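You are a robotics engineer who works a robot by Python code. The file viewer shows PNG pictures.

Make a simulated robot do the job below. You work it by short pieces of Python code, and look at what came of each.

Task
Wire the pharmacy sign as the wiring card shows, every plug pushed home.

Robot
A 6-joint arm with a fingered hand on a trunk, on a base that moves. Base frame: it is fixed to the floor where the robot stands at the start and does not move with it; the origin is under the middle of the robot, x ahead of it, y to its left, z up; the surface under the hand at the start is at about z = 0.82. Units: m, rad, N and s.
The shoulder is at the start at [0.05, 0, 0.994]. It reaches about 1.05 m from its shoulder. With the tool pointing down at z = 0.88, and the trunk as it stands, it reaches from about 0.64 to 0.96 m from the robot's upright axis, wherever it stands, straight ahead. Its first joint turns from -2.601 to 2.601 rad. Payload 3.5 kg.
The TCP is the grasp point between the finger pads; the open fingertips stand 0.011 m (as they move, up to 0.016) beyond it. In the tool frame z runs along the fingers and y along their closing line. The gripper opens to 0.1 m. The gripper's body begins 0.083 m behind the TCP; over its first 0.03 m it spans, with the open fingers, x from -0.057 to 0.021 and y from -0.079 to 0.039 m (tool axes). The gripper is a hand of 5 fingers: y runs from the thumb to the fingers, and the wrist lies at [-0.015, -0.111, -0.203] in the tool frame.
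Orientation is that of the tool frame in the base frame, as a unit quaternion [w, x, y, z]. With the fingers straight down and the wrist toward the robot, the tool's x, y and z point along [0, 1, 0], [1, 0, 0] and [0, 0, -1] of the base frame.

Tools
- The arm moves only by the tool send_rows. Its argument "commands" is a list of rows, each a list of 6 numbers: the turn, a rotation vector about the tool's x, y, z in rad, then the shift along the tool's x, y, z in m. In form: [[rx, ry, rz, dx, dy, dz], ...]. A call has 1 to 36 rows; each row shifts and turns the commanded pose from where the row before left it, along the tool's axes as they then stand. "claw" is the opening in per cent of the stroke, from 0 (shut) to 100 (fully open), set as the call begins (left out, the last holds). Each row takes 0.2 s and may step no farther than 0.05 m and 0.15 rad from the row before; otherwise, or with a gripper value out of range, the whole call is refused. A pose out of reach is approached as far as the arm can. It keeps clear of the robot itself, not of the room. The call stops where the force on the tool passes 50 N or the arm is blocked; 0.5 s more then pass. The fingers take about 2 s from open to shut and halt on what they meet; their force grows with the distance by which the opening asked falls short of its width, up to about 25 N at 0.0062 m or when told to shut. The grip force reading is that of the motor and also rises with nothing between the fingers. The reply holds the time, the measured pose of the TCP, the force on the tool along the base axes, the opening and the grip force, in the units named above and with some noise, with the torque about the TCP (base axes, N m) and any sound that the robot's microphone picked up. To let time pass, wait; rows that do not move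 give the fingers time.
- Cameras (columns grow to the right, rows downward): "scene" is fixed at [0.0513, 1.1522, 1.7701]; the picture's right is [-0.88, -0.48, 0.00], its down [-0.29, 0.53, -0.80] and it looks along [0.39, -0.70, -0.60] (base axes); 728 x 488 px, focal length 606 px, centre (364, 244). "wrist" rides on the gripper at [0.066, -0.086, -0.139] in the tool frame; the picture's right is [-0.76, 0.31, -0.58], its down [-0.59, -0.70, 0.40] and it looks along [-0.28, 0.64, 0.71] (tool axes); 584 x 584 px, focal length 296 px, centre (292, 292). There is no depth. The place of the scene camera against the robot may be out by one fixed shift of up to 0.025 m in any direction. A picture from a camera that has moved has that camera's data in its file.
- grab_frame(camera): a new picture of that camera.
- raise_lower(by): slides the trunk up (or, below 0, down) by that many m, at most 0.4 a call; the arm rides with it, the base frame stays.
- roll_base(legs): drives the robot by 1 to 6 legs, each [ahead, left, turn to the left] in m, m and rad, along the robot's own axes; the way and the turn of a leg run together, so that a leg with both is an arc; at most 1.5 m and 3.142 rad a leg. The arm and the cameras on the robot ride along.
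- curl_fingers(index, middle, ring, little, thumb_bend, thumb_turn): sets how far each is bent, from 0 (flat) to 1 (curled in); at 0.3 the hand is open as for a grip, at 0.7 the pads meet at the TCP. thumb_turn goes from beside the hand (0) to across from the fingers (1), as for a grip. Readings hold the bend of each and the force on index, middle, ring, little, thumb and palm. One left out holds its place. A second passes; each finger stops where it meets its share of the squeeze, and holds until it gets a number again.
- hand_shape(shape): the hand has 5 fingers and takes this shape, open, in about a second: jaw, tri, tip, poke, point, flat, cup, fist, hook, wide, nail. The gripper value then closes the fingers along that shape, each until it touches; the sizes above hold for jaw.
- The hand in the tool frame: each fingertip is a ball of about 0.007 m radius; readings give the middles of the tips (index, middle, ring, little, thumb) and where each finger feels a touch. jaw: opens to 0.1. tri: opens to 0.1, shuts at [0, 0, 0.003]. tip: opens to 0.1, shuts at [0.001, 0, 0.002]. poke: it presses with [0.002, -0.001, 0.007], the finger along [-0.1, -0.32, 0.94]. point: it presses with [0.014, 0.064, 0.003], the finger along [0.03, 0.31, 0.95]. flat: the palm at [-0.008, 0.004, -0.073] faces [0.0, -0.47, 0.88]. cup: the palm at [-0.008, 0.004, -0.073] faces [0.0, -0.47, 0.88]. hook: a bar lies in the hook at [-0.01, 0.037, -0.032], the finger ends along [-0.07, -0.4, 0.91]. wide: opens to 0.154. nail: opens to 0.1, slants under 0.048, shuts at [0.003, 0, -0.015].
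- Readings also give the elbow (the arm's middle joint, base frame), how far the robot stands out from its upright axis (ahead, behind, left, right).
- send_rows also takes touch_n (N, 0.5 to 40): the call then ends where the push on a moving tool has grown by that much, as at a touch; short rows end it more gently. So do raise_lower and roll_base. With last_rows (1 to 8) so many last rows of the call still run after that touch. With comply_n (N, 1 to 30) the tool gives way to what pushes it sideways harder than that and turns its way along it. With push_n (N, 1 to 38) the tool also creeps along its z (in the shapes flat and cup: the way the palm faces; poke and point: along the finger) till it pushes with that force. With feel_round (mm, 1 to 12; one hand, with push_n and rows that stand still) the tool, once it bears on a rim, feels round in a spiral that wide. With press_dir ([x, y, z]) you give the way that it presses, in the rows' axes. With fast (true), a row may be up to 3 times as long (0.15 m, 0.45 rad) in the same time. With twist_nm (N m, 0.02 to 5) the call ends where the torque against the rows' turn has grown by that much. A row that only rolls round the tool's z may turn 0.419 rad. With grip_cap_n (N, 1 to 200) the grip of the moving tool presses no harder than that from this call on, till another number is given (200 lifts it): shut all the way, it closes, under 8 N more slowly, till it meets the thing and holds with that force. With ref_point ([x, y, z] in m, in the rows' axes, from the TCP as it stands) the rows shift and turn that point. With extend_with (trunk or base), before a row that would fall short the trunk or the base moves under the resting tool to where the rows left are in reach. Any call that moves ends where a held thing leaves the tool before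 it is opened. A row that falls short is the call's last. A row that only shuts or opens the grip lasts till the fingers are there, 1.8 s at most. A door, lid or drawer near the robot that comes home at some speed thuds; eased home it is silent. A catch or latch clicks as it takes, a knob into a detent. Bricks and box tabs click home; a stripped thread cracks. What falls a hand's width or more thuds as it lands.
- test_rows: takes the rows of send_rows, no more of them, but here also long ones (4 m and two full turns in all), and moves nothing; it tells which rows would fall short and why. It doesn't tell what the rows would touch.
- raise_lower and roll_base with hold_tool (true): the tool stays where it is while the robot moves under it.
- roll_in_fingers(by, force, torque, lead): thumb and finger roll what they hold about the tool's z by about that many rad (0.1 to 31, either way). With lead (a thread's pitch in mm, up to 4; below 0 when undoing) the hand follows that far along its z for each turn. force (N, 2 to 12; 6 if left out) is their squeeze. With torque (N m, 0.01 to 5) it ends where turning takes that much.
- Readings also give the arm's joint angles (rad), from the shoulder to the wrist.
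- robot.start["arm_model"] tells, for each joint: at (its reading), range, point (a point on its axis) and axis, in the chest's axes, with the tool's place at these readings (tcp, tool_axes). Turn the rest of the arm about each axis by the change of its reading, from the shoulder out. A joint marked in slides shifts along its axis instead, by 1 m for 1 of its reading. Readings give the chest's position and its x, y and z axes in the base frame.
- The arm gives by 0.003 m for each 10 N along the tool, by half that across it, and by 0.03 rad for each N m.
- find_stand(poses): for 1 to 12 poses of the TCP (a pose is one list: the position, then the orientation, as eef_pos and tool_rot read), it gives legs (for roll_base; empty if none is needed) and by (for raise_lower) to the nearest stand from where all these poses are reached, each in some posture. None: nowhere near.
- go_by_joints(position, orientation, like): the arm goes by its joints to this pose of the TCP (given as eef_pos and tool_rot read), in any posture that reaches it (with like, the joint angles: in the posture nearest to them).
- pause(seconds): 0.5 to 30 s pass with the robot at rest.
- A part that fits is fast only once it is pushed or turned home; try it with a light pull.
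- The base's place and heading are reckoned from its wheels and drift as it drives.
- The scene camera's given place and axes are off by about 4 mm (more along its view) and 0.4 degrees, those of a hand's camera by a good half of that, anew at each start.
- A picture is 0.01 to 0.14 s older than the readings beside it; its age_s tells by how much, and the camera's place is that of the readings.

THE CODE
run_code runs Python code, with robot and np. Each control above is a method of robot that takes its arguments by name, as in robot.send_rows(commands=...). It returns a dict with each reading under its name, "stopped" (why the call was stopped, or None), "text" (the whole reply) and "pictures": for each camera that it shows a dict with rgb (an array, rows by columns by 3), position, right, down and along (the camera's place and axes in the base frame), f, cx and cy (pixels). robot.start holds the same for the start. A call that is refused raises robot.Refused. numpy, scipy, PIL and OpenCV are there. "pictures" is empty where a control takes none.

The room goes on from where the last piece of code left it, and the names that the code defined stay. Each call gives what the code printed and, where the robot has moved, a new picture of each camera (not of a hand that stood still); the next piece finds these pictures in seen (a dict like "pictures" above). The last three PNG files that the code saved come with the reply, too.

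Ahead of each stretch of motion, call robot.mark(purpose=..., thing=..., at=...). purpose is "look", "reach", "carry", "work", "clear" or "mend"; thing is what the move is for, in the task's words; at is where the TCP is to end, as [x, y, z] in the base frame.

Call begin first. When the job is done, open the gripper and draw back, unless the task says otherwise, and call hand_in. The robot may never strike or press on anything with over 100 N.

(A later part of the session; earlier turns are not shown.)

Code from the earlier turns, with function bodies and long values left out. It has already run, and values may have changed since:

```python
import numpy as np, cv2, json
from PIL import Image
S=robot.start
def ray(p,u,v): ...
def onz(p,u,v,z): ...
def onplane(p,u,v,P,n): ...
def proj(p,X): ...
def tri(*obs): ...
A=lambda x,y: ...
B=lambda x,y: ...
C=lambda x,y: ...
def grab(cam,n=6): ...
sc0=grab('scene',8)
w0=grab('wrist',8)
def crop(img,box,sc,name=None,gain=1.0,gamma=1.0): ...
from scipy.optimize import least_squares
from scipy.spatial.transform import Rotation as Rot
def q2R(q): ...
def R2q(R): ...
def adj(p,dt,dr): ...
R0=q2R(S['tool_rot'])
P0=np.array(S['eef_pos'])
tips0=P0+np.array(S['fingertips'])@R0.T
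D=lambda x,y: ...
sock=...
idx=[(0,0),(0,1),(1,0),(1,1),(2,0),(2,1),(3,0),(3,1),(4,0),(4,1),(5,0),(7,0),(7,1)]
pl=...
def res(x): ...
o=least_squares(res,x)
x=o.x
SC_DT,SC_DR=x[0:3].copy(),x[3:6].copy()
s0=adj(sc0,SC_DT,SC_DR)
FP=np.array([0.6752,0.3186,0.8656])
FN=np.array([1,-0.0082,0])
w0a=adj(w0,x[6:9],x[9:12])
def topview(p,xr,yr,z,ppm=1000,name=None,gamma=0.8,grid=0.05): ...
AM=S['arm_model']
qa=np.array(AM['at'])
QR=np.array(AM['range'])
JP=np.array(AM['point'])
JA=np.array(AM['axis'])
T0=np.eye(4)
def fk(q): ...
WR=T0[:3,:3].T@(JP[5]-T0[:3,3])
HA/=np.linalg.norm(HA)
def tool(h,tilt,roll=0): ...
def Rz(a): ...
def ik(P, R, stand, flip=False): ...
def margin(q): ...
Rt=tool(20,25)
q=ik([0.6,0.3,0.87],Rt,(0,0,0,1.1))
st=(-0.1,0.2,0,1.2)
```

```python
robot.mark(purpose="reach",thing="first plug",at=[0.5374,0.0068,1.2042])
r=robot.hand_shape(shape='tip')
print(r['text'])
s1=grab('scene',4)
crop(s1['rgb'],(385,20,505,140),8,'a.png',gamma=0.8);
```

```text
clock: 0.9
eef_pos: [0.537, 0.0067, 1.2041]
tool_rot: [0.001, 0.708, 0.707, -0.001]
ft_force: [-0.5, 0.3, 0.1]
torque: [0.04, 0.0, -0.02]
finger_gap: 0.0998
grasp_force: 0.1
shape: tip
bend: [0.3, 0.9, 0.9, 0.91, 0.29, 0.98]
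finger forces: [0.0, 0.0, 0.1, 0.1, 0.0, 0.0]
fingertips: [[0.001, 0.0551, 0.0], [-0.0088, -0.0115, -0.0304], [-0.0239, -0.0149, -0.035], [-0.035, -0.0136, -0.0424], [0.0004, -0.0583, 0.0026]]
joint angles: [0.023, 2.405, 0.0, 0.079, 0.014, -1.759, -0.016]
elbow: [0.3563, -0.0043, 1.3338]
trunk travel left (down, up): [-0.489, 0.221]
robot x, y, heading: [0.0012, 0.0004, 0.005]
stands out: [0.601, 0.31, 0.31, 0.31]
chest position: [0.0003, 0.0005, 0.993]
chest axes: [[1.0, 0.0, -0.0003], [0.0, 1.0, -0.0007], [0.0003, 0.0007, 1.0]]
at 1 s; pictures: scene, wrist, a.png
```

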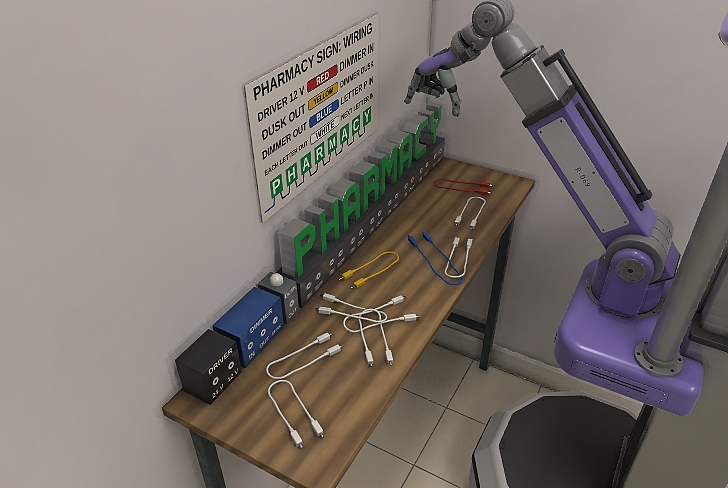

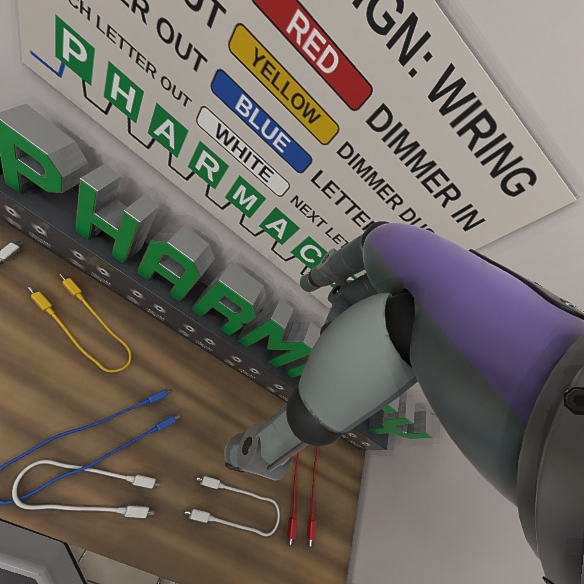

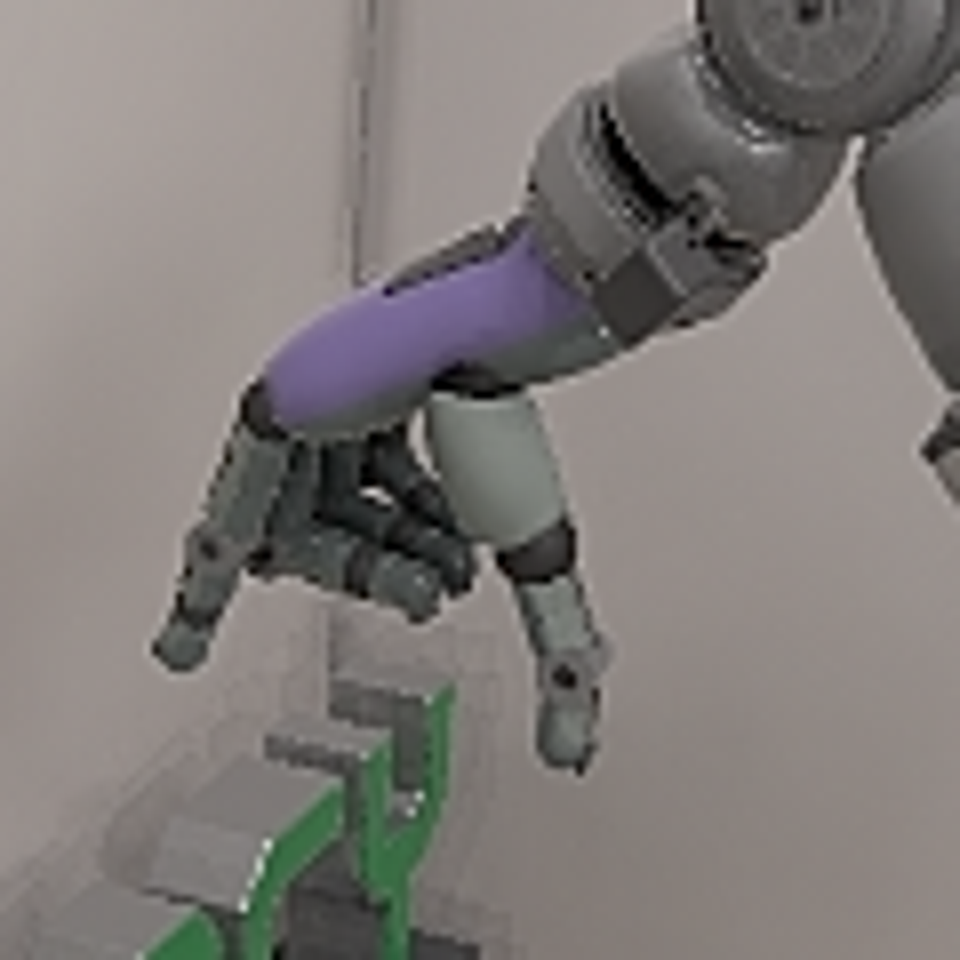

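```python
import time
TILT=27
plugs={'red':((0.488,-0.304),193),'yel':((0.603,0.217),83),'blue':((0.5676,0.003),-33),'WA':((0.47,0.605),153),'WB':((0.543,0.427),252),'WC':((0.623,0.336),10),'WD':((0.472,0.41),142),'WE':((0.447,0.265),232),'WF':((0.433,-0.056),-77),'WG':((0.497,-0.135),96),'WG2':((0.455,-0.141),96)}
def feas(P,h,st,tilt=TILT):
    q=ik(P,tool(h,tilt),st);m,i=margin(q)
    q0=ik(P,tool(0,tilt),st)
    return m,i,q
ys=np.arange(0.6,-0.16,-0.1)
for sx in (0.0,-0.08,-0.16):
    print('stand x',sx,' y:',' '.join('%9.1f'%y for y in ys))
    for n,(p,h) in list(plugs.items())+[('s%.2f'%y,((0.66,y),0)) for y in (0.588,0.3,0,-0.2,-0.367)]+[('p%.2f'%y,((0.60,y),0)) for y in (0.588,0.3,0,-0.2,-0.367)]:
        out=[]
        for y in ys:
            m,i,q=feas([p[0],p[1],0.83 if n[0] not in 'sp' else 0.866],h,(sx,y,0,1.2));out.append(('%5.2f/%d%s'%(m,i,'+' if q[6]>0 else '-')) if m>0 else '    x/%d '%i)
        print('%-16s'%n,'  '.join(out))
```

```text
stand x 0.0  y:       0.6       0.5       0.4       0.3       0.2       0.1       0.0      -0.1
red                  x/3       x/3       x/3       x/3       x/3       x/5       x/5       x/5 
yel               0.61/1-   0.58/1-   0.33/3-   0.12/3-      x/3       x/3    0.05/3+   0.22/3+
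blue              0.60/3+   0.59/1+   0.51/3+   0.34/3+   0.25/3+   0.25/3+   0.24/6+   0.13/6+
WA                0.22/3-   0.13/3-   0.14/3-   0.24/3-   0.43/3-   0.58/1-   0.61/1-   0.30/3-
WB                0.01/5-      x/5       x/5       x/5       x/5       x/5       x/3       x/3 
WC                0.20/3+   0.08/3+   0.06/3+   0.14/3+   0.31/3+   0.54/6+   0.48/6+   0.43/6+
WD                0.33/5-   0.28/3-   0.10/3-   0.00/3-   0.01/3-   0.12/3-   0.32/3-   0.57/1-
WE                0.02/5-   0.00/5-      x/5    0.00/5-   0.02/5-   0.05/5-   0.09/5-   0.13/5-
WF                0.40/3+   0.47/6+   0.36/6+   0.23/6+   0.08/6+      x/6       x/6    0.09/5-
WG                   x/3       x/3    0.24/3-   0.59/5-   0.58/1-   0.26/3-      x/3       x/3 
WG2                  x/3       x/3    0.30/3-   0.55/5-   0.52/3-   0.15/3-      x/3       x/3 
s0.59             0.30/3+   0.43/3+   0.54/6+   0.47/6+   0.40/6+   0.06/3+      x/3       x/3 
s0.30             0.41/3+   0.28/3+   0.25/3+   0.31/3+   0.45/3+   0.53/6+   0.46/6+   0.38/3+
s0.00             0.46/3+   0.66/1+   0.61/3+   0.41/3+   0.28/3+   0.25/3+   0.31/3+   0.45/3+
s-0.20               x/3    0.10/3+   0.46/3+   0.66/1+   0.61/3+   0.41/3+   0.28/3+   0.25/3+
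s-0.37               x/3       x/3       x/3    0.22/3+   0.57/3+   0.65/1+   0.54/3+   0.36/3+
p0.59             0.02/3+   0.17/3+   0.40/3+   0.41/6+   0.35/6+   0.24/3+      x/3       x/3 
p0.30             0.14/3+   0.00/3+      x/3    0.03/3+   0.19/3+   0.43/3+   0.40/6+   0.34/6+
p0.00             0.66/3+   0.64/1+   0.37/3+   0.14/3+   0.00/3+      x/3    0.03/3+   0.19/3+
p-0.20               x/3    0.28/3+   0.66/3+   0.64/1+   0.37/3+   0.14/3+   0.00/3+      x/3 
p-0.37               x/3       x/3    0.02/3+   0.41/3+   0.66/1+   0.56/3+   0.29/3+   0.09/3+
stand x -0.08  y:       0.6       0.5       0.4       0.3       0.2       0.1       0.0      -0.1
red                  x/3       x/3       x/3       x/3       x/3       x/3       x/5       x/5 
yel               0.44/3-   0.61/1-   0.58/1-   0.47/3-   0.36/3-   0.34/3-   0.40/3+   0.56/3+
blue              0.31/3+   0.58/3+   0.60/1+   0.59/1+   0.52/6+   0.41/6+   0.30/6+   0.19/6+
WA                0.46/5-   0.50/3-   0.51/3-   0.57/1-   0.59/1-   0.61/1-   0.37/3-   0.04/3-
WB                   x/5       x/5       x/5       x/5       x/5       x/3       x/3       x/3 
WC                0.55/3+   0.45/3+   0.43/3+   0.50/3+   0.58/1+   0.60/1+   0.51/3+   0.19/3+
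WD                0.35/5-   0.46/5-   0.46/3-   0.37/3-   0.38/3-   0.48/3-   0.58/1-   0.60/1-
WE                   x/5       x/5       x/5       x/5       x/5    0.01/5-   0.04/5-   0.08/5-
WF                0.13/3+   0.44/6+   0.34/6+   0.22/6+   0.08/6+      x/6       x/6    0.06/5-
WG                   x/3       x/3    0.04/3-   0.43/3-   0.60/1-   0.54/3-   0.27/3-   0.07/3-
WG2                  x/3       x/3    0.12/3-   0.53/3-   0.59/1-   0.41/3-   0.12/3-      x/3 
s0.59             0.64/1+   0.65/1+   0.61/6+   0.43/3+   0.13/3+      x/3       x/3       x/3 
s0.30             0.65/1+   0.64/1+   0.63/3+   0.64/1+   0.66/1+   0.60/6+   0.39/3+   0.09/3+
s0.00             0.17/3+   0.46/3+   0.67/1+   0.65/1+   0.64/1+   0.63/3+   0.64/1+   0.66/1+
s-0.20               x/3       x/3    0.17/3+   0.46/3+   0.67/1+   0.65/1+   0.64/1+   0.63/3+
s-0.37               x/3       x/3       x/3       x/3    0.27/3+   0.54/3+   0.66/1+   0.65/1+
p0.59             0.39/3+   0.52/3+   0.56/6+   0.48/6+   0.35/3+      x/3       x/3       x/3 
p0.30             0.50/3+   0.38/3+   0.34/3+   0.40/3+   0.54/3+   0.55/6+   0.48/6+   0.31/3+
p0.00             0.39/3+   0.67/1+   0.65/1+   0.50/3+   0.38/3+   0.34/3+   0.40/3+   0.54/3+
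p-0.20               x/3    0.04/3+   0.39/3+   0.67/1+   0.65/1+   0.50/3+   0.38/3+   0.34/3+
p-0.37               x/3       x/3       x/3    0.16/3+   0.49/3+   0.66/1+   0.63/3+   0.45/3+
stand x -0.16  y:       0.6       0.5       0.4       0.3       0.2       0.1       0.0      -0.1
red                  x/3       x/3       x/3       x/3       x/3       x/3       x/3       x/5 
yel               0.15/3-   0.43/3-   0.61/1-   0.60/1-   0.59/1-   0.59/1-   0.59/1+   0.61/1+
blue                 x/3    0.25/3+   0.45/3+   0.59/3+   0.54/6+   0.44/6+   0.34/6+   0.25/6+
WA                0.45/5-   0.56/5-   0.60/1-   0.61/1-   0.54/3-   0.33/3-   0.06/3-      x/3 
WB                   x/3       x/5       x/5       x/3       x/3       x/3       x/3       x/3 
WC                0.61/1+   0.60/1+   0.60/1+   0.60/1+   0.61/1+   0.46/3+   0.21/3+      x/3 
WD                0.37/5-   0.47/5-   0.58/5-   0.59/1-   0.59/1-   0.60/1-   0.61/1-   0.44/3-
WE                   x/5       x/5       x/5       x/5       x/5       x/5    0.00/5-      x/3 
WF                   x/3    0.13/3+   0.31/6+   0.21/6+   0.09/6+      x/6       x/6    0.04/6-
WG                   x/3       x/3       x/3    0.19/3-   0.52/3-   0.60/1-   0.57/1-   0.42/3-
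WG2                  x/3       x/3       x/3    0.30/3-   0.62/1-   0.58/1-   0.44/3-   0.25/3-
s0.59             0.60/3+   0.50/3+   0.32/3+   0.10/3+      x/3       x/3       x/3       x/3 
s0.30             0.51/3+   0.61/3+   0.64/3+   0.59/3+   0.48/3+   0.30/3+   0.07/3+      x/3 
s0.00                x/3    0.13/3+   0.35/3+   0.51/3+   0.61/3+   0.64/3+   0.59/3+   0.48/3+
s-0.20               x/3       x/3       x/3    0.13/3+   0.35/3+   0.51/3+   0.61/3+   0.64/3+
s-0.37               x/3       x/3       x/3       x/3       x/3    0.21/3+   0.41/3+   0.55/3+
p0.59             0.65/1+   0.66/1+   0.59/3+   0.35/3+   0.05/3+      x/3       x/3       x/3 
p0.30             0.66/1+   0.65/1+   0.65/1+   0.65/1+   0.66/1+   0.56/3+   0.31/3+   0.02/3+
p0.00             0.09/3+   0.38/3+   0.61/3+   0.66/1+   0.65/1+   0.65/1+   0.65/1+   0.66/1+
p-0.20               x/3       x/3    0.09/3+   0.38/3+   0.61/3+   0.66/1+   0.65/1+   0.65/1+
p-0.37               x/3       x/3       x/3       x/3    0.19/3+   0.46/3+   0.67/1+   0.66/1+
at 1 s; pictures: none, as the robot has not moved
```

```python
crop(sc0['rgb'],(410,0,570,260),4,'a.png',gamma=0.8)
crop(sc0['rgb'],(440,280,620,440),6,'b.png',gamma=0.7)
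crop(w0['rgb'],(270,400,440,584),6,'c.png',gamma=0.8);
for t in (27,22,18,15):
    print(t,ik([0.488,-0.304,0.83],tool(193,t),(0,0,0,1.21)), np.array([0.488,-0.304,0.83])+tool(193,t)@WR)
```

```text
27 [ 0.5998  1.2785  0.      0.2368  0.158  -2.0426 -2.2229] [ 0.6159 -0.3886  1.004 ]
22 [ 0.6168  1.2858  0.      0.2243  0.1945 -1.9983 -2.2708] [ 0.6007 -0.3921  1.0125]
18 [ 0.6313  1.2905  0.      0.2145  0.225  -1.9638 -2.3106] [ 0.5881 -0.3951  1.0184]
15 [ 0.6427  1.2931  0.      0.2073  0.2487 -1.9385 -2.3415] [ 0.5784 -0.3973  1.0221]
at 1 s; pictures: a.png, b.png, c.png
```

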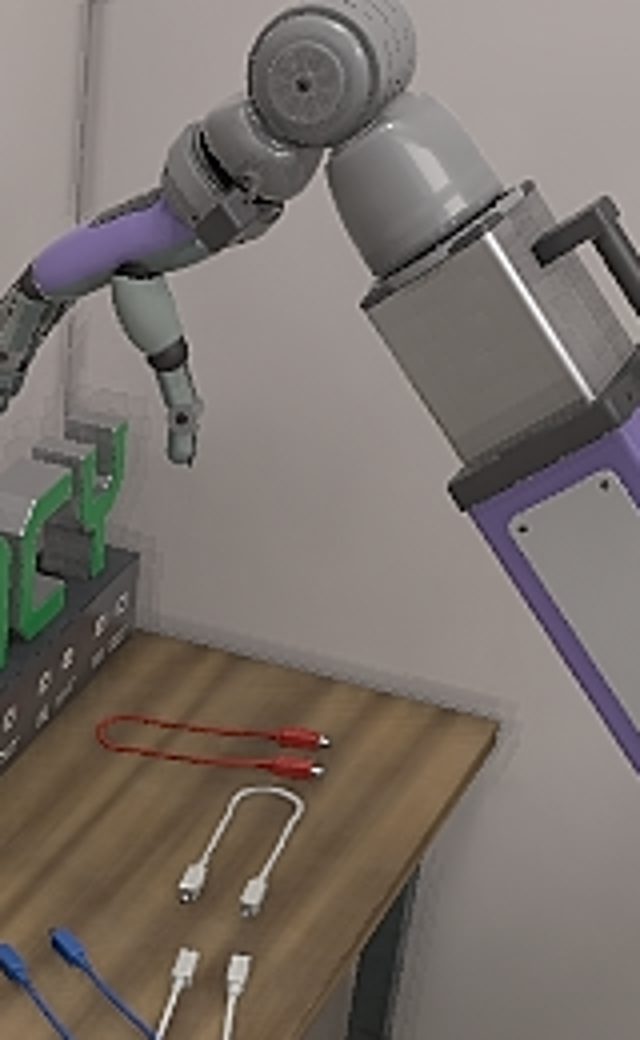

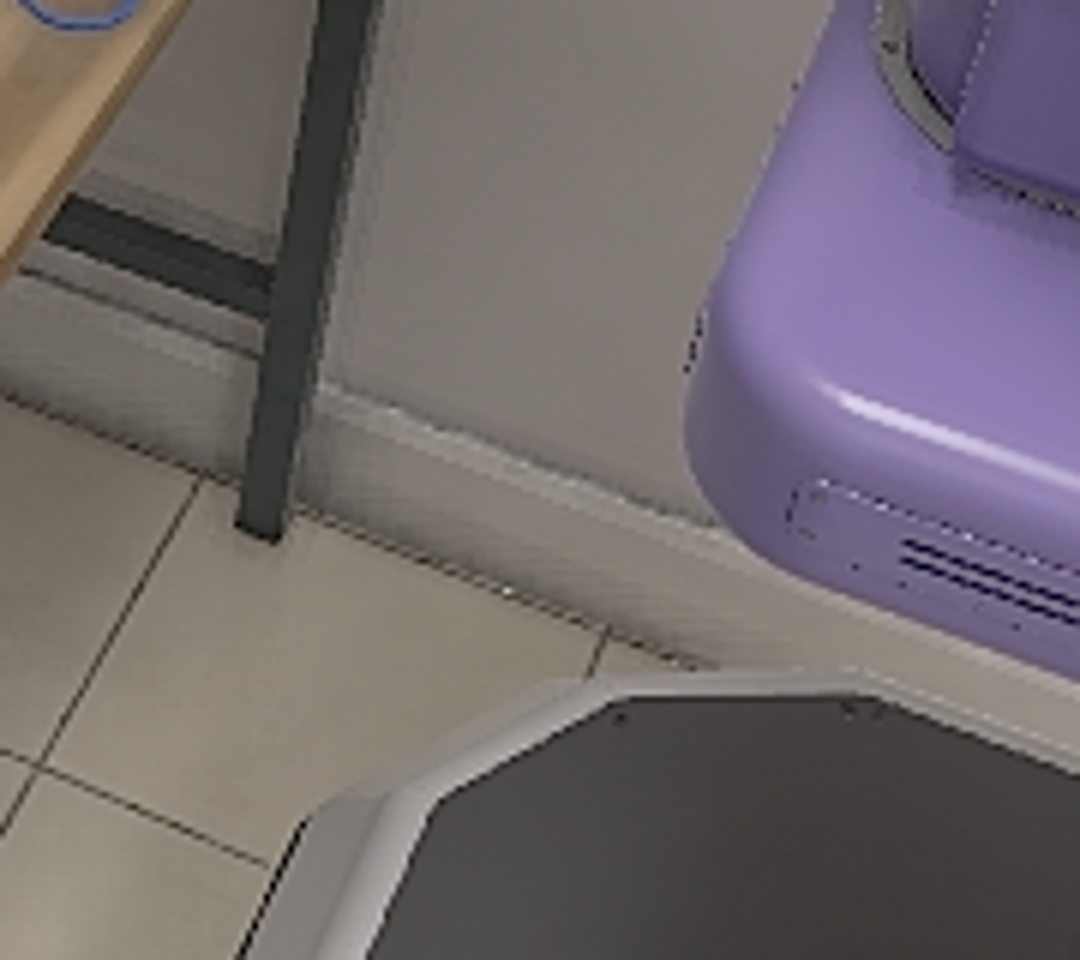

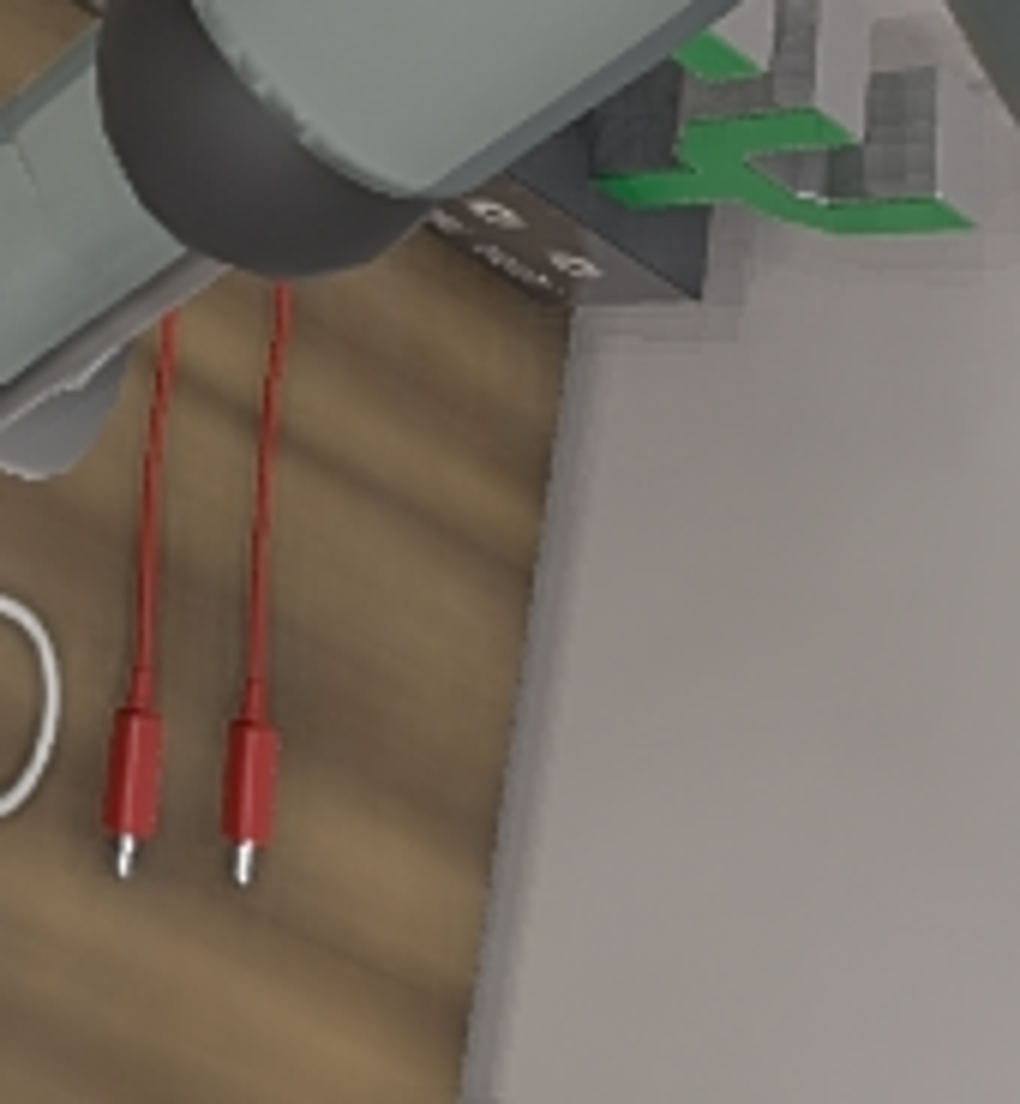

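```python
E=lambda x,y:(440+x/6,280+y/6)
for p in [E(0,393),E(200,477),E(607,630),E(700,667),E(280,543),E(235,527)]: print('floor',onz(s0,*p,0))
F=lambda x,y:(410+x/4,y/4)
for xx in (0.75,0.755,0.76):
    print(xx,[onplane(s0,*p,np.array([xx,0,0]),np.array([1,0,0])) for p in (F(88,0),F(68,380))])
G=lambda x,y:(270+x/6,400+y/6)
for p in [G(570,310),G(462,1090)]: print('edge',onz(w0a,*p,0.822))
for p in [G(137,712),G(131,835),G(124,880),G(255,718),G(248,842),G(243,886)]: print('red',onz(w0a,*p,0.829))
W=P0+R0@WR;print(W,proj(s0,W),F(305,85),F(335,65))
for d in ([0,0.04,0],[0,0.05,0],[0,-0.05,0],[0.04,0,0],[0,0,0.04]): print(d,(proj(s0,W+d)-[410,0])*4)
print((proj(s0,W)-[410,0])*4)
for t in (18,):
  for st in [(0,0,0,1.21),(0.03,-0.05,0,1.21),(0,-0.1,0,1.21)]:
    for ro in (0,6,-6):
      R=tool(193,t,ro);print(st,ro,ik([0.488,-0.304,0.83],R,st), np.array([0.488,-0.304,0.83])+R@WR)
```

```text
floor [ 0.6189 -0.4418  0.    ]
floor [ 0.4776 -0.4366  0.    ]
floor [ 0.2146 -0.4403  0.    ]
floor [ 0.1572 -0.4396  0.    ]
floor [ 0.4138 -0.4091  0.    ]
floor [ 0.4432 -0.4079  0.    ]
0.75 [array([ 0.75  , -0.4583,  1.2879]), array([ 0.75  , -0.4645,  1.008 ])]
0.755 [array([ 0.755 , -0.4701,  1.2844]), array([ 0.755 , -0.4763,  1.0025])]
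0.76 [array([ 0.76  , -0.4818,  1.281 ]), array([ 0.76 , -0.488,  0.997])]
edge [ 0.6732 -0.4504  0.822 ]
edge [ 0.4546 -0.4512  0.822 ]
red [ 0.502  -0.3004  0.829 ]
red [ 0.476  -0.3086  0.829 ]
red [ 0.4665 -0.3099  0.829 ]
red [ 0.5133 -0.3419  0.829 ]
red [ 0.4858 -0.3489  0.829 ]
red [ 0.4762 -0.3504  0.829 ]
[ 0.4261 -0.0081  1.4071] [494.3443  16.1345] (486.25, 21.25) (493.75, 16.25)
[0, 0.04, 0] [308.4625  87.2946]
[0, 0.05, 0] [301.0115  93.1588]
[0, -0.05, 0] [371.6354  37.5763]
[0.04, 0, 0] [258.7015  52.6698]
[0, 0, 0.04] [348.0557 -22.6098]
[337.3773  64.5381]
(0, 0, 0, 1.21) 0 [ 0.6313  1.2905  0.      0.2145  0.225  -1.9638 -2.3106] [ 0.5881 -0.3951  1.0184]
(0, 0, 0, 1.21) 6 [ 0.611   1.2993  0.      0.197   0.1728 -1.8878 -2.2852] [ 0.5835 -0.3753  1.029 ]
(0, 0, 0, 1.21) -6 [ 0.6496  1.279   0.      0.2321  0.2763 -2.0392 -2.3309] [ 0.5924 -0.4137  1.0057]
(0.03, -0.05, 0, 1.21) 0 [ 0.5945  1.2676  0.      0.1634  0.2471 -1.9332 -2.2795] [ 0.5881 -0.3951  1.0184]
(0.03, -0.05, 0, 1.21) 6 [ 0.5714  1.2767  0.      0.1463  0.1942 -1.8586 -2.2504] [ 0.5835 -0.3753  1.029 ]
(0.03, -0.05, 0, 1.21) -6 [ 0.6152  1.2556  0.      0.1807  0.2987 -2.0074 -2.3033] [ 0.5924 -0.4137  1.0057]
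(0, -0.1, 0, 1.21) 0 [ 0.4995  1.2673  0.      0.163   0.3073 -1.9082 -2.1867] [ 0.5881 -0.3951  1.0184]
(0, -0.1, 0, 1.21) 6 [ 0.4742  1.2771  0.      0.1472  0.2482 -1.8387 -2.1559] [ 0.5835 -0.3753  1.029 ]
(0, -0.1, 0, 1.21) -6 [ 0.5222  1.2548  0.      0.1791  0.3649 -1.9779 -2.212 ] [ 0.5924 -0.4137  1.0057]
at 1 s; pictures: none, as the robot has not moved
```

```python
from scipy.interpolate import PchipInterpolator
ST={'r':r,'par':np.array([0.537,0.0067,1.2041,90,0,0.])}
LOG=[]
ZT=0.822
def upd(r):
    ST['r']=r;LOG.append({k:v for k,v in r.items() if k not in('pictures','text')});return r
def pose():
    r=ST['r'];return np.array(r['eef_pos']),q2R(r['tool_rot'])
def stand():
    r=ST['r'];c=r['chest position'];a=r['chest axes'][0];return (c[0],c[1],np.arctan2(a[1],a[0]),c[2])
def curpar():
    P,R=pose();g=ST['par'][3:]
    o=least_squares(lambda a:Rot.from_matrix(tool(*a).T@R).as_rotvec(),g)
    return np.r_[P,o.x]
SPH=[((0,0.014,0.002),0.007),((0,-0.014,0.003),0.007),((0.008,0.03,-0.03),0.011),((0.012,0.02,-0.07),0.013),((-0.013,0.025,-0.032),0.01),((-0.03,0.022,-0.034),0.01),((-0.048,0.015,-0.044),0.01),((-0.024,-0.015,-0.035),0.008),((0,-0.03,-0.035),0.011),((0,-0.035,-0.08),0.02),((-0.017,-0.02,-0.10),0.04),((-0.015,-0.07,-0.15),0.042),((0.066,-0.086,-0.139),0.02),(tuple(WR),0.052)]
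BOX=[((0.38,-0.45,0.79),(0.755,0.71,ZT),'table'),((0.672,-0.44,0.82),(0.755,0.355,0.898),'base'),((0.685,-0.43,0.82),(0.735,0.345,1.008),'letters'),((0.675,0.36,0.82),(0.755,0.66,0.92),'boxes'),((0.69,0.365,0.82),(0.73,0.405,0.945),'dome'),((0.75,-1,0),(1,2,3),'back'),((-1,-1,0),(1,-0.455,3),'side')]
def clear(P,R,st,skiptips=True):
    pts=[(P+R@np.array(c),rad,i) for i,(c,rad) in enumerate(SPH)]
    W=P+R@WR;sh=np.array([st[0]+0.05*np.cos(st[2]),st[1]+0.05*np.sin(st[2]),st[3]]);u=(sh-W)/np.linalg.norm(sh-W)
    pts+=[(W+u*0.08,0.048,20),(W+u*0.14,0.07,21),(W+u*0.22,0.075,22),(W+u*0.32,0.09,23)]
    best=(9,'',0)
    for X,rad,i in pts:
        for lo,hi,n in BOX:
            if skiptips and i<2 and n in('table','base','boxes'): continue
            d=np.linalg.norm(np.maximum(0,np.maximum(np.array(lo)-X,X-np.array(hi))))-rad
            if d<best[0]: best=(round(float(d),4),n,i)
    return best
def plan(wps,vmax=0.045,wmax=0.14,start=None,ease=True):
    p0=curpar() if start is None else np.array(start,float)
    K=np.array([p0]+[list(w) for w in wps],float)
    seg=[max(np.linalg.norm(K[i+1,:3]-K[i,:3])/vmax,np.linalg.norm(np.radians(K[i+1,3:]-K[i,3:]))/wmax,1e-3) for i in range(len(K)-1)]
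    t=np.r_[0,np.cumsum(seg)];f=PchipInterpolator(t,K) if len(K)>2 else (lambda s:K[0]+np.outer(s/t[-1],K[1]-K[0]))
    tt=np.linspace(0,t[-1],600);Q=f(tt);Rs=Rot.from_matrix(np.array([tool(*q[3:]) for q in Q]))
    ds=np.maximum(np.linalg.norm(np.diff(Q[:,:3],axis=0),axis=1)/vmax,(Rs[:-1].inv()*Rs[1:]).magnitude()/wmax)
    s=np.r_[0,np.cumsum(ds)]+np.arange(600)*1e-9;L=s[-1]
    if ease and L>1.5:
        n=int(np.ceil(L+1.2));w=np.ones(n);w[0]=0.6;w[-1]=0.4
        if n>3: w[-2]=0.8
    else: w=np.ones(max(1,int(np.ceil(L))))
    ss=np.cumsum(w)/w.sum()*L
    return np.array(f(np.interp(ss,s,tt)))
def torows(Q,P=None,R=None):
    if P is None: P,R=pose()
    rows=[]
    for q in Q:
        Rn=tool(*q[3:]);rows.append([float(v) for v in np.r_[Rot.from_matrix(R.T@Rn).as_rotvec(),R.T@(q[:3]-P)]]);P,R=q[:3],Rn
    return rows
def check(Q,st=None,verbose=False):
    st=st or stand();qs=np.array([ik(q[:3],tool(*q[3:]),st) for q in Q]);ms=[margin(q) for q in qs];cs=[clear(q[:3],tool(*q[3:]),st) for q in Q]
    i=int(np.argmin([m[0] for m in ms]));j=int(np.argmin([c[0] for c in cs]))
    jump=np.abs(np.diff(qs,axis=0)).max() if len(Q)>1 else 0
    print('rows',len(Q),'margin %.3f joint %d row %d'%(ms[i][0],ms[i][1],i),'clear',cs[j],'row',j,'max joint step %.2f'%jump)
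    if verbose:
        for a,b,c in zip(Q,qs,cs): print(np.round(a,3),np.round(b,2),c)
    return ms[i][0]>0 and cs[j][0]>0 and jump<1
def brief(r):
    p=curpar()
    print('t',r['clock'],'stop:',r['stopped'],'| pose',np.round(p[:3],4),np.round(p[3:],1),'F',r['ft_force'],'gap',r['finger_gap'],'grip',r['grasp_force'],'ff',r['finger forces'][0],r['finger forces'][4], {k:v for k,v in r.items() if 'sound' in k or 'heard' in k or 'mean' in k})
def run(Q,force=False,**kw):
    ok=check(Q)
    if not(ok or force): raise Exception('path not ok')
    rows=torows(Q)
    for i in range(0,len(rows),36):
        r=upd(robot.send_rows(commands=rows[i:i+36],**kw))
        if r['stopped']: break
    ST['par']=np.array(Q[-1]);brief(r);return r
def go(wps,vmax=0.045,wmax=0.14,force=False,**kw): return run(plan(wps,vmax,wmax),force=force,**kw)
Q1=plan([(0.52,-0.23,1.07,135,10,0)]);check(Q1,verbose=True)
st2=(0,0,0,1.21);check(Q1[-1:],st2,True)
Q2=plan([(0.489,-0.30,0.95,185,17,6),(0.489,-0.304,0.885,195,18,6),(0.489,-0.304,0.832,195,18,6)],start=Q1[-1]);check(Q2,st2,True)
```

```text
rows 8 margin 0.006 joint 5 row 7 clear (0.0589, 'side', 13) row 7 max joint step 0.17
[ 0.536 -0.014  1.192 93.897  0.735 -0.   ] [ 0.1   2.39  0.    0.07  0.12 -1.75 -0.11] (0.1741, 'back', 2)
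[  0.533  -0.049   1.173 100.526   2.229  -0.   ] [ 0.24  2.35  0.    0.06  0.28 -1.75 -0.27] (0.1778, 'back', 2)
[  0.53   -0.084   1.153 107.156   3.723  -0.   ] [ 0.36  2.29  0.    0.07  0.43 -1.77 -0.44] (0.179, 'back', 5)
[  0.528  -0.119   1.133 113.785   5.218  -0.   ] [ 0.46  2.23  0.    0.07  0.55 -1.8  -0.6 ] (0.1774, 'back', 6)
[  0.526  -0.153   1.113 120.415   6.712  -0.   ] [ 0.55  2.17  0.    0.09  0.64 -1.86 -0.75] (0.1599, 'side', 13)
[  0.523  -0.188   1.094 127.045   8.207  -0.   ] [ 0.61  2.11  0.    0.11  0.7  -1.92 -0.9 ] (0.1127, 'side', 13)
[  0.521  -0.216   1.078 132.348   9.402  -0.   ] [ 0.66  2.06  0.    0.12  0.73 -1.97 -1.02] (0.0765, 'side', 13)
[  0.52  -0.23   1.07 135.    10.    -0.  ] [ 0.68  2.03  0.    0.13  0.74 -2.   -1.07] (0.0589, 'side', 13)
rows 1 margin 0.282 joint 5 row 0 clear (0.0589, 'side', 13) row 0 max joint step 0.00
[  0.52  -0.23   1.07 135.    10.    -0.  ] [ 0.68  1.67  0.    0.07  0.67 -1.73 -1.31] (0.0589, 'side', 13)
rows 11 margin -0.020 joint 5 row 6 clear (0.0125, 'side', 13) row 4 max joint step 0.13
[  0.516  -0.239   1.069 139.309  10.706   0.835] [ 0.68  1.67  0.    0.08  0.65 -1.78 -1.37] (0.048, 'side', 13)
[  0.509  -0.252   1.062 146.532  11.85    2.15 ] [ 0.69  1.66  0.    0.1   0.62 -1.87 -1.48] (0.033, 'side', 13)
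[  0.503  -0.265   1.05  153.807  12.95    3.338] [ 0.69  1.64  0.    0.12  0.56 -1.93 -1.59] (0.0222, 'side', 13)
[  0.497  -0.276   1.033 161.132  14.      4.362] [ 0.68  1.61  0.    0.13  0.5  -1.98 -1.72] (0.0154, 'side', 13)
[  0.493  -0.286   1.011 168.503  14.997   5.178] [ 0.67  1.57  0.    0.15  0.43 -2.01 -1.84] (0.0125, 'side', 13)
[  0.49   -0.293   0.985 175.913  15.937   5.738] [ 0.66  1.53  0.    0.16  0.36 -2.03 -1.97] (0.0133, 'side', 13)
[  0.489  -0.299   0.957 183.348  16.814   5.991] [ 0.64  1.49  0.    0.17  0.28 -2.03 -2.1 ] (0.0176, 'side', 13)
[  0.489  -0.303   0.923 190.789  17.595   6.   ] [ 0.62  1.44  0.    0.18  0.21 -2.01 -2.23] (0.0254, 'side', 13)
[  0.489  -0.304   0.882 195.     18.      6.   ] [ 0.6   1.37  0.    0.19  0.16 -1.97 -2.3 ] (0.0311, 'side', 13)
[  0.489  -0.304   0.849 195.     18.      6.   ] [ 0.6   1.33  0.    0.19  0.16 -1.92 -2.31] (0.0311, 'side', 13)
[  0.489  -0.304   0.832 195.     18.      6.   ] [ 0.6   1.3   0.    0.2   0.16 -1.9  -2.31] (0.0206, 'table', 5)
at 1 s; pictures: none, as the robot has not moved
```

```python
Q1=plan([(0.52,-0.19,1.07,122,8,2)]);check(Q1)
check(Q1[-1:],st2,True);check(Q1[-1:],(0,0,0,1.1),True)
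Q2=plan([(0.497,-0.275,0.925,155,14,6),(0.489,-0.304,0.882,195,18,6)],start=Q1[-1]);check(Q2,st2)
robot.mark(purpose="reach",thing="red lead, first plug",at=[0.489,-0.304,0.831])
r=run(Q1,claw=30)
print(r['text'])
V=[w0,grab('wrist',4)];SV=[(dict(ST['r']),grab('scene',4))]
```

```text
rows 7 margin 0.024 joint 1 row 0 clear (0.1212, 'side', 13) row 6 max joint step 0.15
rows 1 margin 0.084 joint 3 row 0 clear (0.1212, 'side', 13) row 0 max joint step 0.00
[  0.52  -0.19   1.07 122.     8.     2.  ] [ 0.61  1.7   0.    0.02  0.61 -1.55 -1.08] (0.1212, 'side', 13)
rows 1 margin 0.211 joint 3 row 0 clear (0.1212, 'side', 13) row 0 max joint step 0.00
[  0.52  -0.19   1.07 122.     8.     2.  ] [ 0.61  1.91  0.    0.04  0.62 -1.72 -0.96] (0.1212, 'side', 13)
rows 11 margin 0.040 joint 5 row 10 clear (0.0106, 'side', 13) row 6 max joint step 0.14
rows 7 margin 0.024 joint 1 row 0 clear (0.1212, 'side', 13) row 6 max joint step 0.15
t 3.0 stop: None | pose [ 0.52   -0.1896  1.0689] [122.    8.2   2. ] F [-0.2, 0.6, -0.3] gap 0.0285 grip 0.1 ff 0.0 0.0 {}
clock: 3.0
eef_pos: [0.52, -0.1896, 1.0689]
tool_rot: [-0.071, 0.485, 0.872, 0.019]
ft_force: [-0.2, 0.6, -0.3]
torque: [0.01, -0.01, -0.04]
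finger_gap: 0.0285
grasp_force: 0.1
shape: tip
bend: [0.57, 0.91, 0.94, 0.96, 0.58, 1.0]
finger forces: [0.0, 0.0, 0.1, 0.0, 0.0, 0.0]
fingertips: [[0.0002, 0.0218, 0.0043], [-0.0075, -0.0119, -0.0323], [-0.0242, -0.0167, -0.0415], [-0.0324, -0.0157, -0.049], [0.0002, -0.0231, 0.0029]]
joint angles: [0.609, 2.086, 0.0, 0.087, 0.644, -1.869, -0.853]
elbow: [0.3831, -0.2318, 1.2212]
joints allow a turn about the tool's z of: [2.094, 0.0]
trunk travel left (down, up): [-0.489, 0.221]
robot x, y, heading: [0.0012, 0.0004, 0.005]
stands out: [0.581, 0.31, 0.31, 0.342]
chest position: [0.0004, -0.0001, 0.993]
chest axes: [[1.0, -0.0001, -0.0004], [0.0001, 1.0, -0.0001], [0.0004, 0.0001, 1.0]]
at 3 s; pictures: scene, wrist
```

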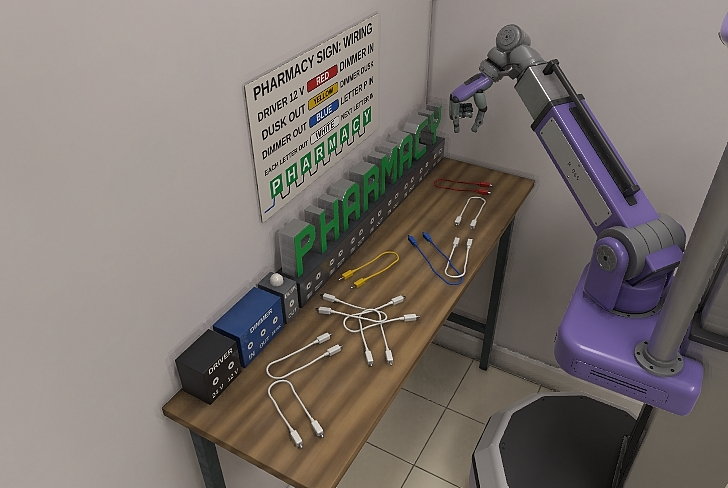

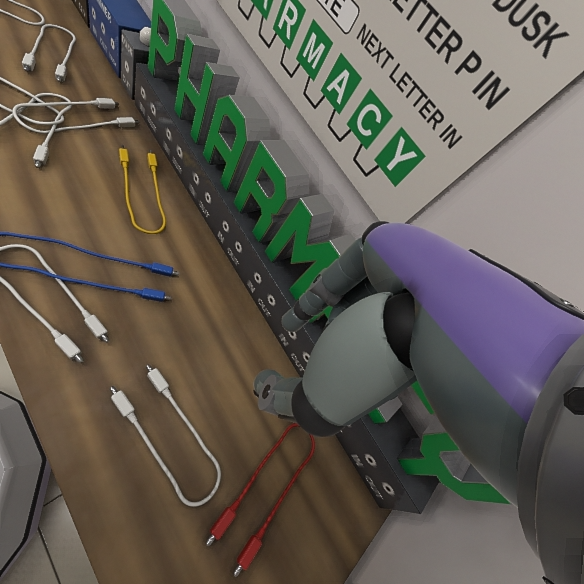

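```python
r=upd(robot.raise_lower(by=0.215,hold_tool=True));brief(r);print(r['text'])
V.append(grab('wrist',4))
crop(V[1]['rgb'],(30,300,290,584),4.5,'a.png',gamma=0.8)
crop(V[1]['rgb'],(130,80,320,360),4.5,'b.png',gamma=0.7)
crop(V[1]['rgb'],(240,290,440,520),5,'c.png',gamma=0.7);
```

```text
t 4.0 stop: None | pose [ 0.52   -0.1899  1.0685] [122.    8.2   2. ] F [0.6, -0.5, 0.3] gap 0.0288 grip 0.1 ff 0.1 0.0 {}
clock: 4.0
eef_pos: [0.52, -0.1899, 1.0685]
tool_rot: [-0.071, 0.485, 0.872, 0.019]
ft_force: [0.6, -0.5, 0.3]
torque: [0.03, 0.01, 0.01]
finger_gap: 0.0288
grasp_force: 0.1
shape: tip
bend: [0.56, 0.91, 0.94, 0.96, 0.58, 1.0]
finger forces: [0.1, 0.0, 0.1, 0.0, 0.0, 0.0]
fingertips: [[0.0002, 0.0218, 0.0043], [-0.0075, -0.0119, -0.0323], [-0.0242, -0.0167, -0.0415], [-0.0324, -0.0157, -0.049], [0.0002, -0.0231, 0.0029]]
joint angles: [0.609, 2.056, 0.0, 0.079, 0.637, -1.847, -0.871]
elbow: [0.3809, -0.2294, 1.2245]
out of reach, approached as far as the arm can: row 1
trunk travel left (down, up): [-0.507, 0.203]
robot x, y, heading: [0.0012, 0.0004, 0.005]
stands out: [0.581, 0.31, 0.31, 0.343]
chest position: [-0.0004, -0.0011, 1.011]
chest axes: [[1.0, 0.0, -0.0004], [0.0, 1.0, 0.0], [0.0004, 0.0, 1.0]]
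at 4 s; pictures: scene, wrist, a.png, b.png, c.png
```

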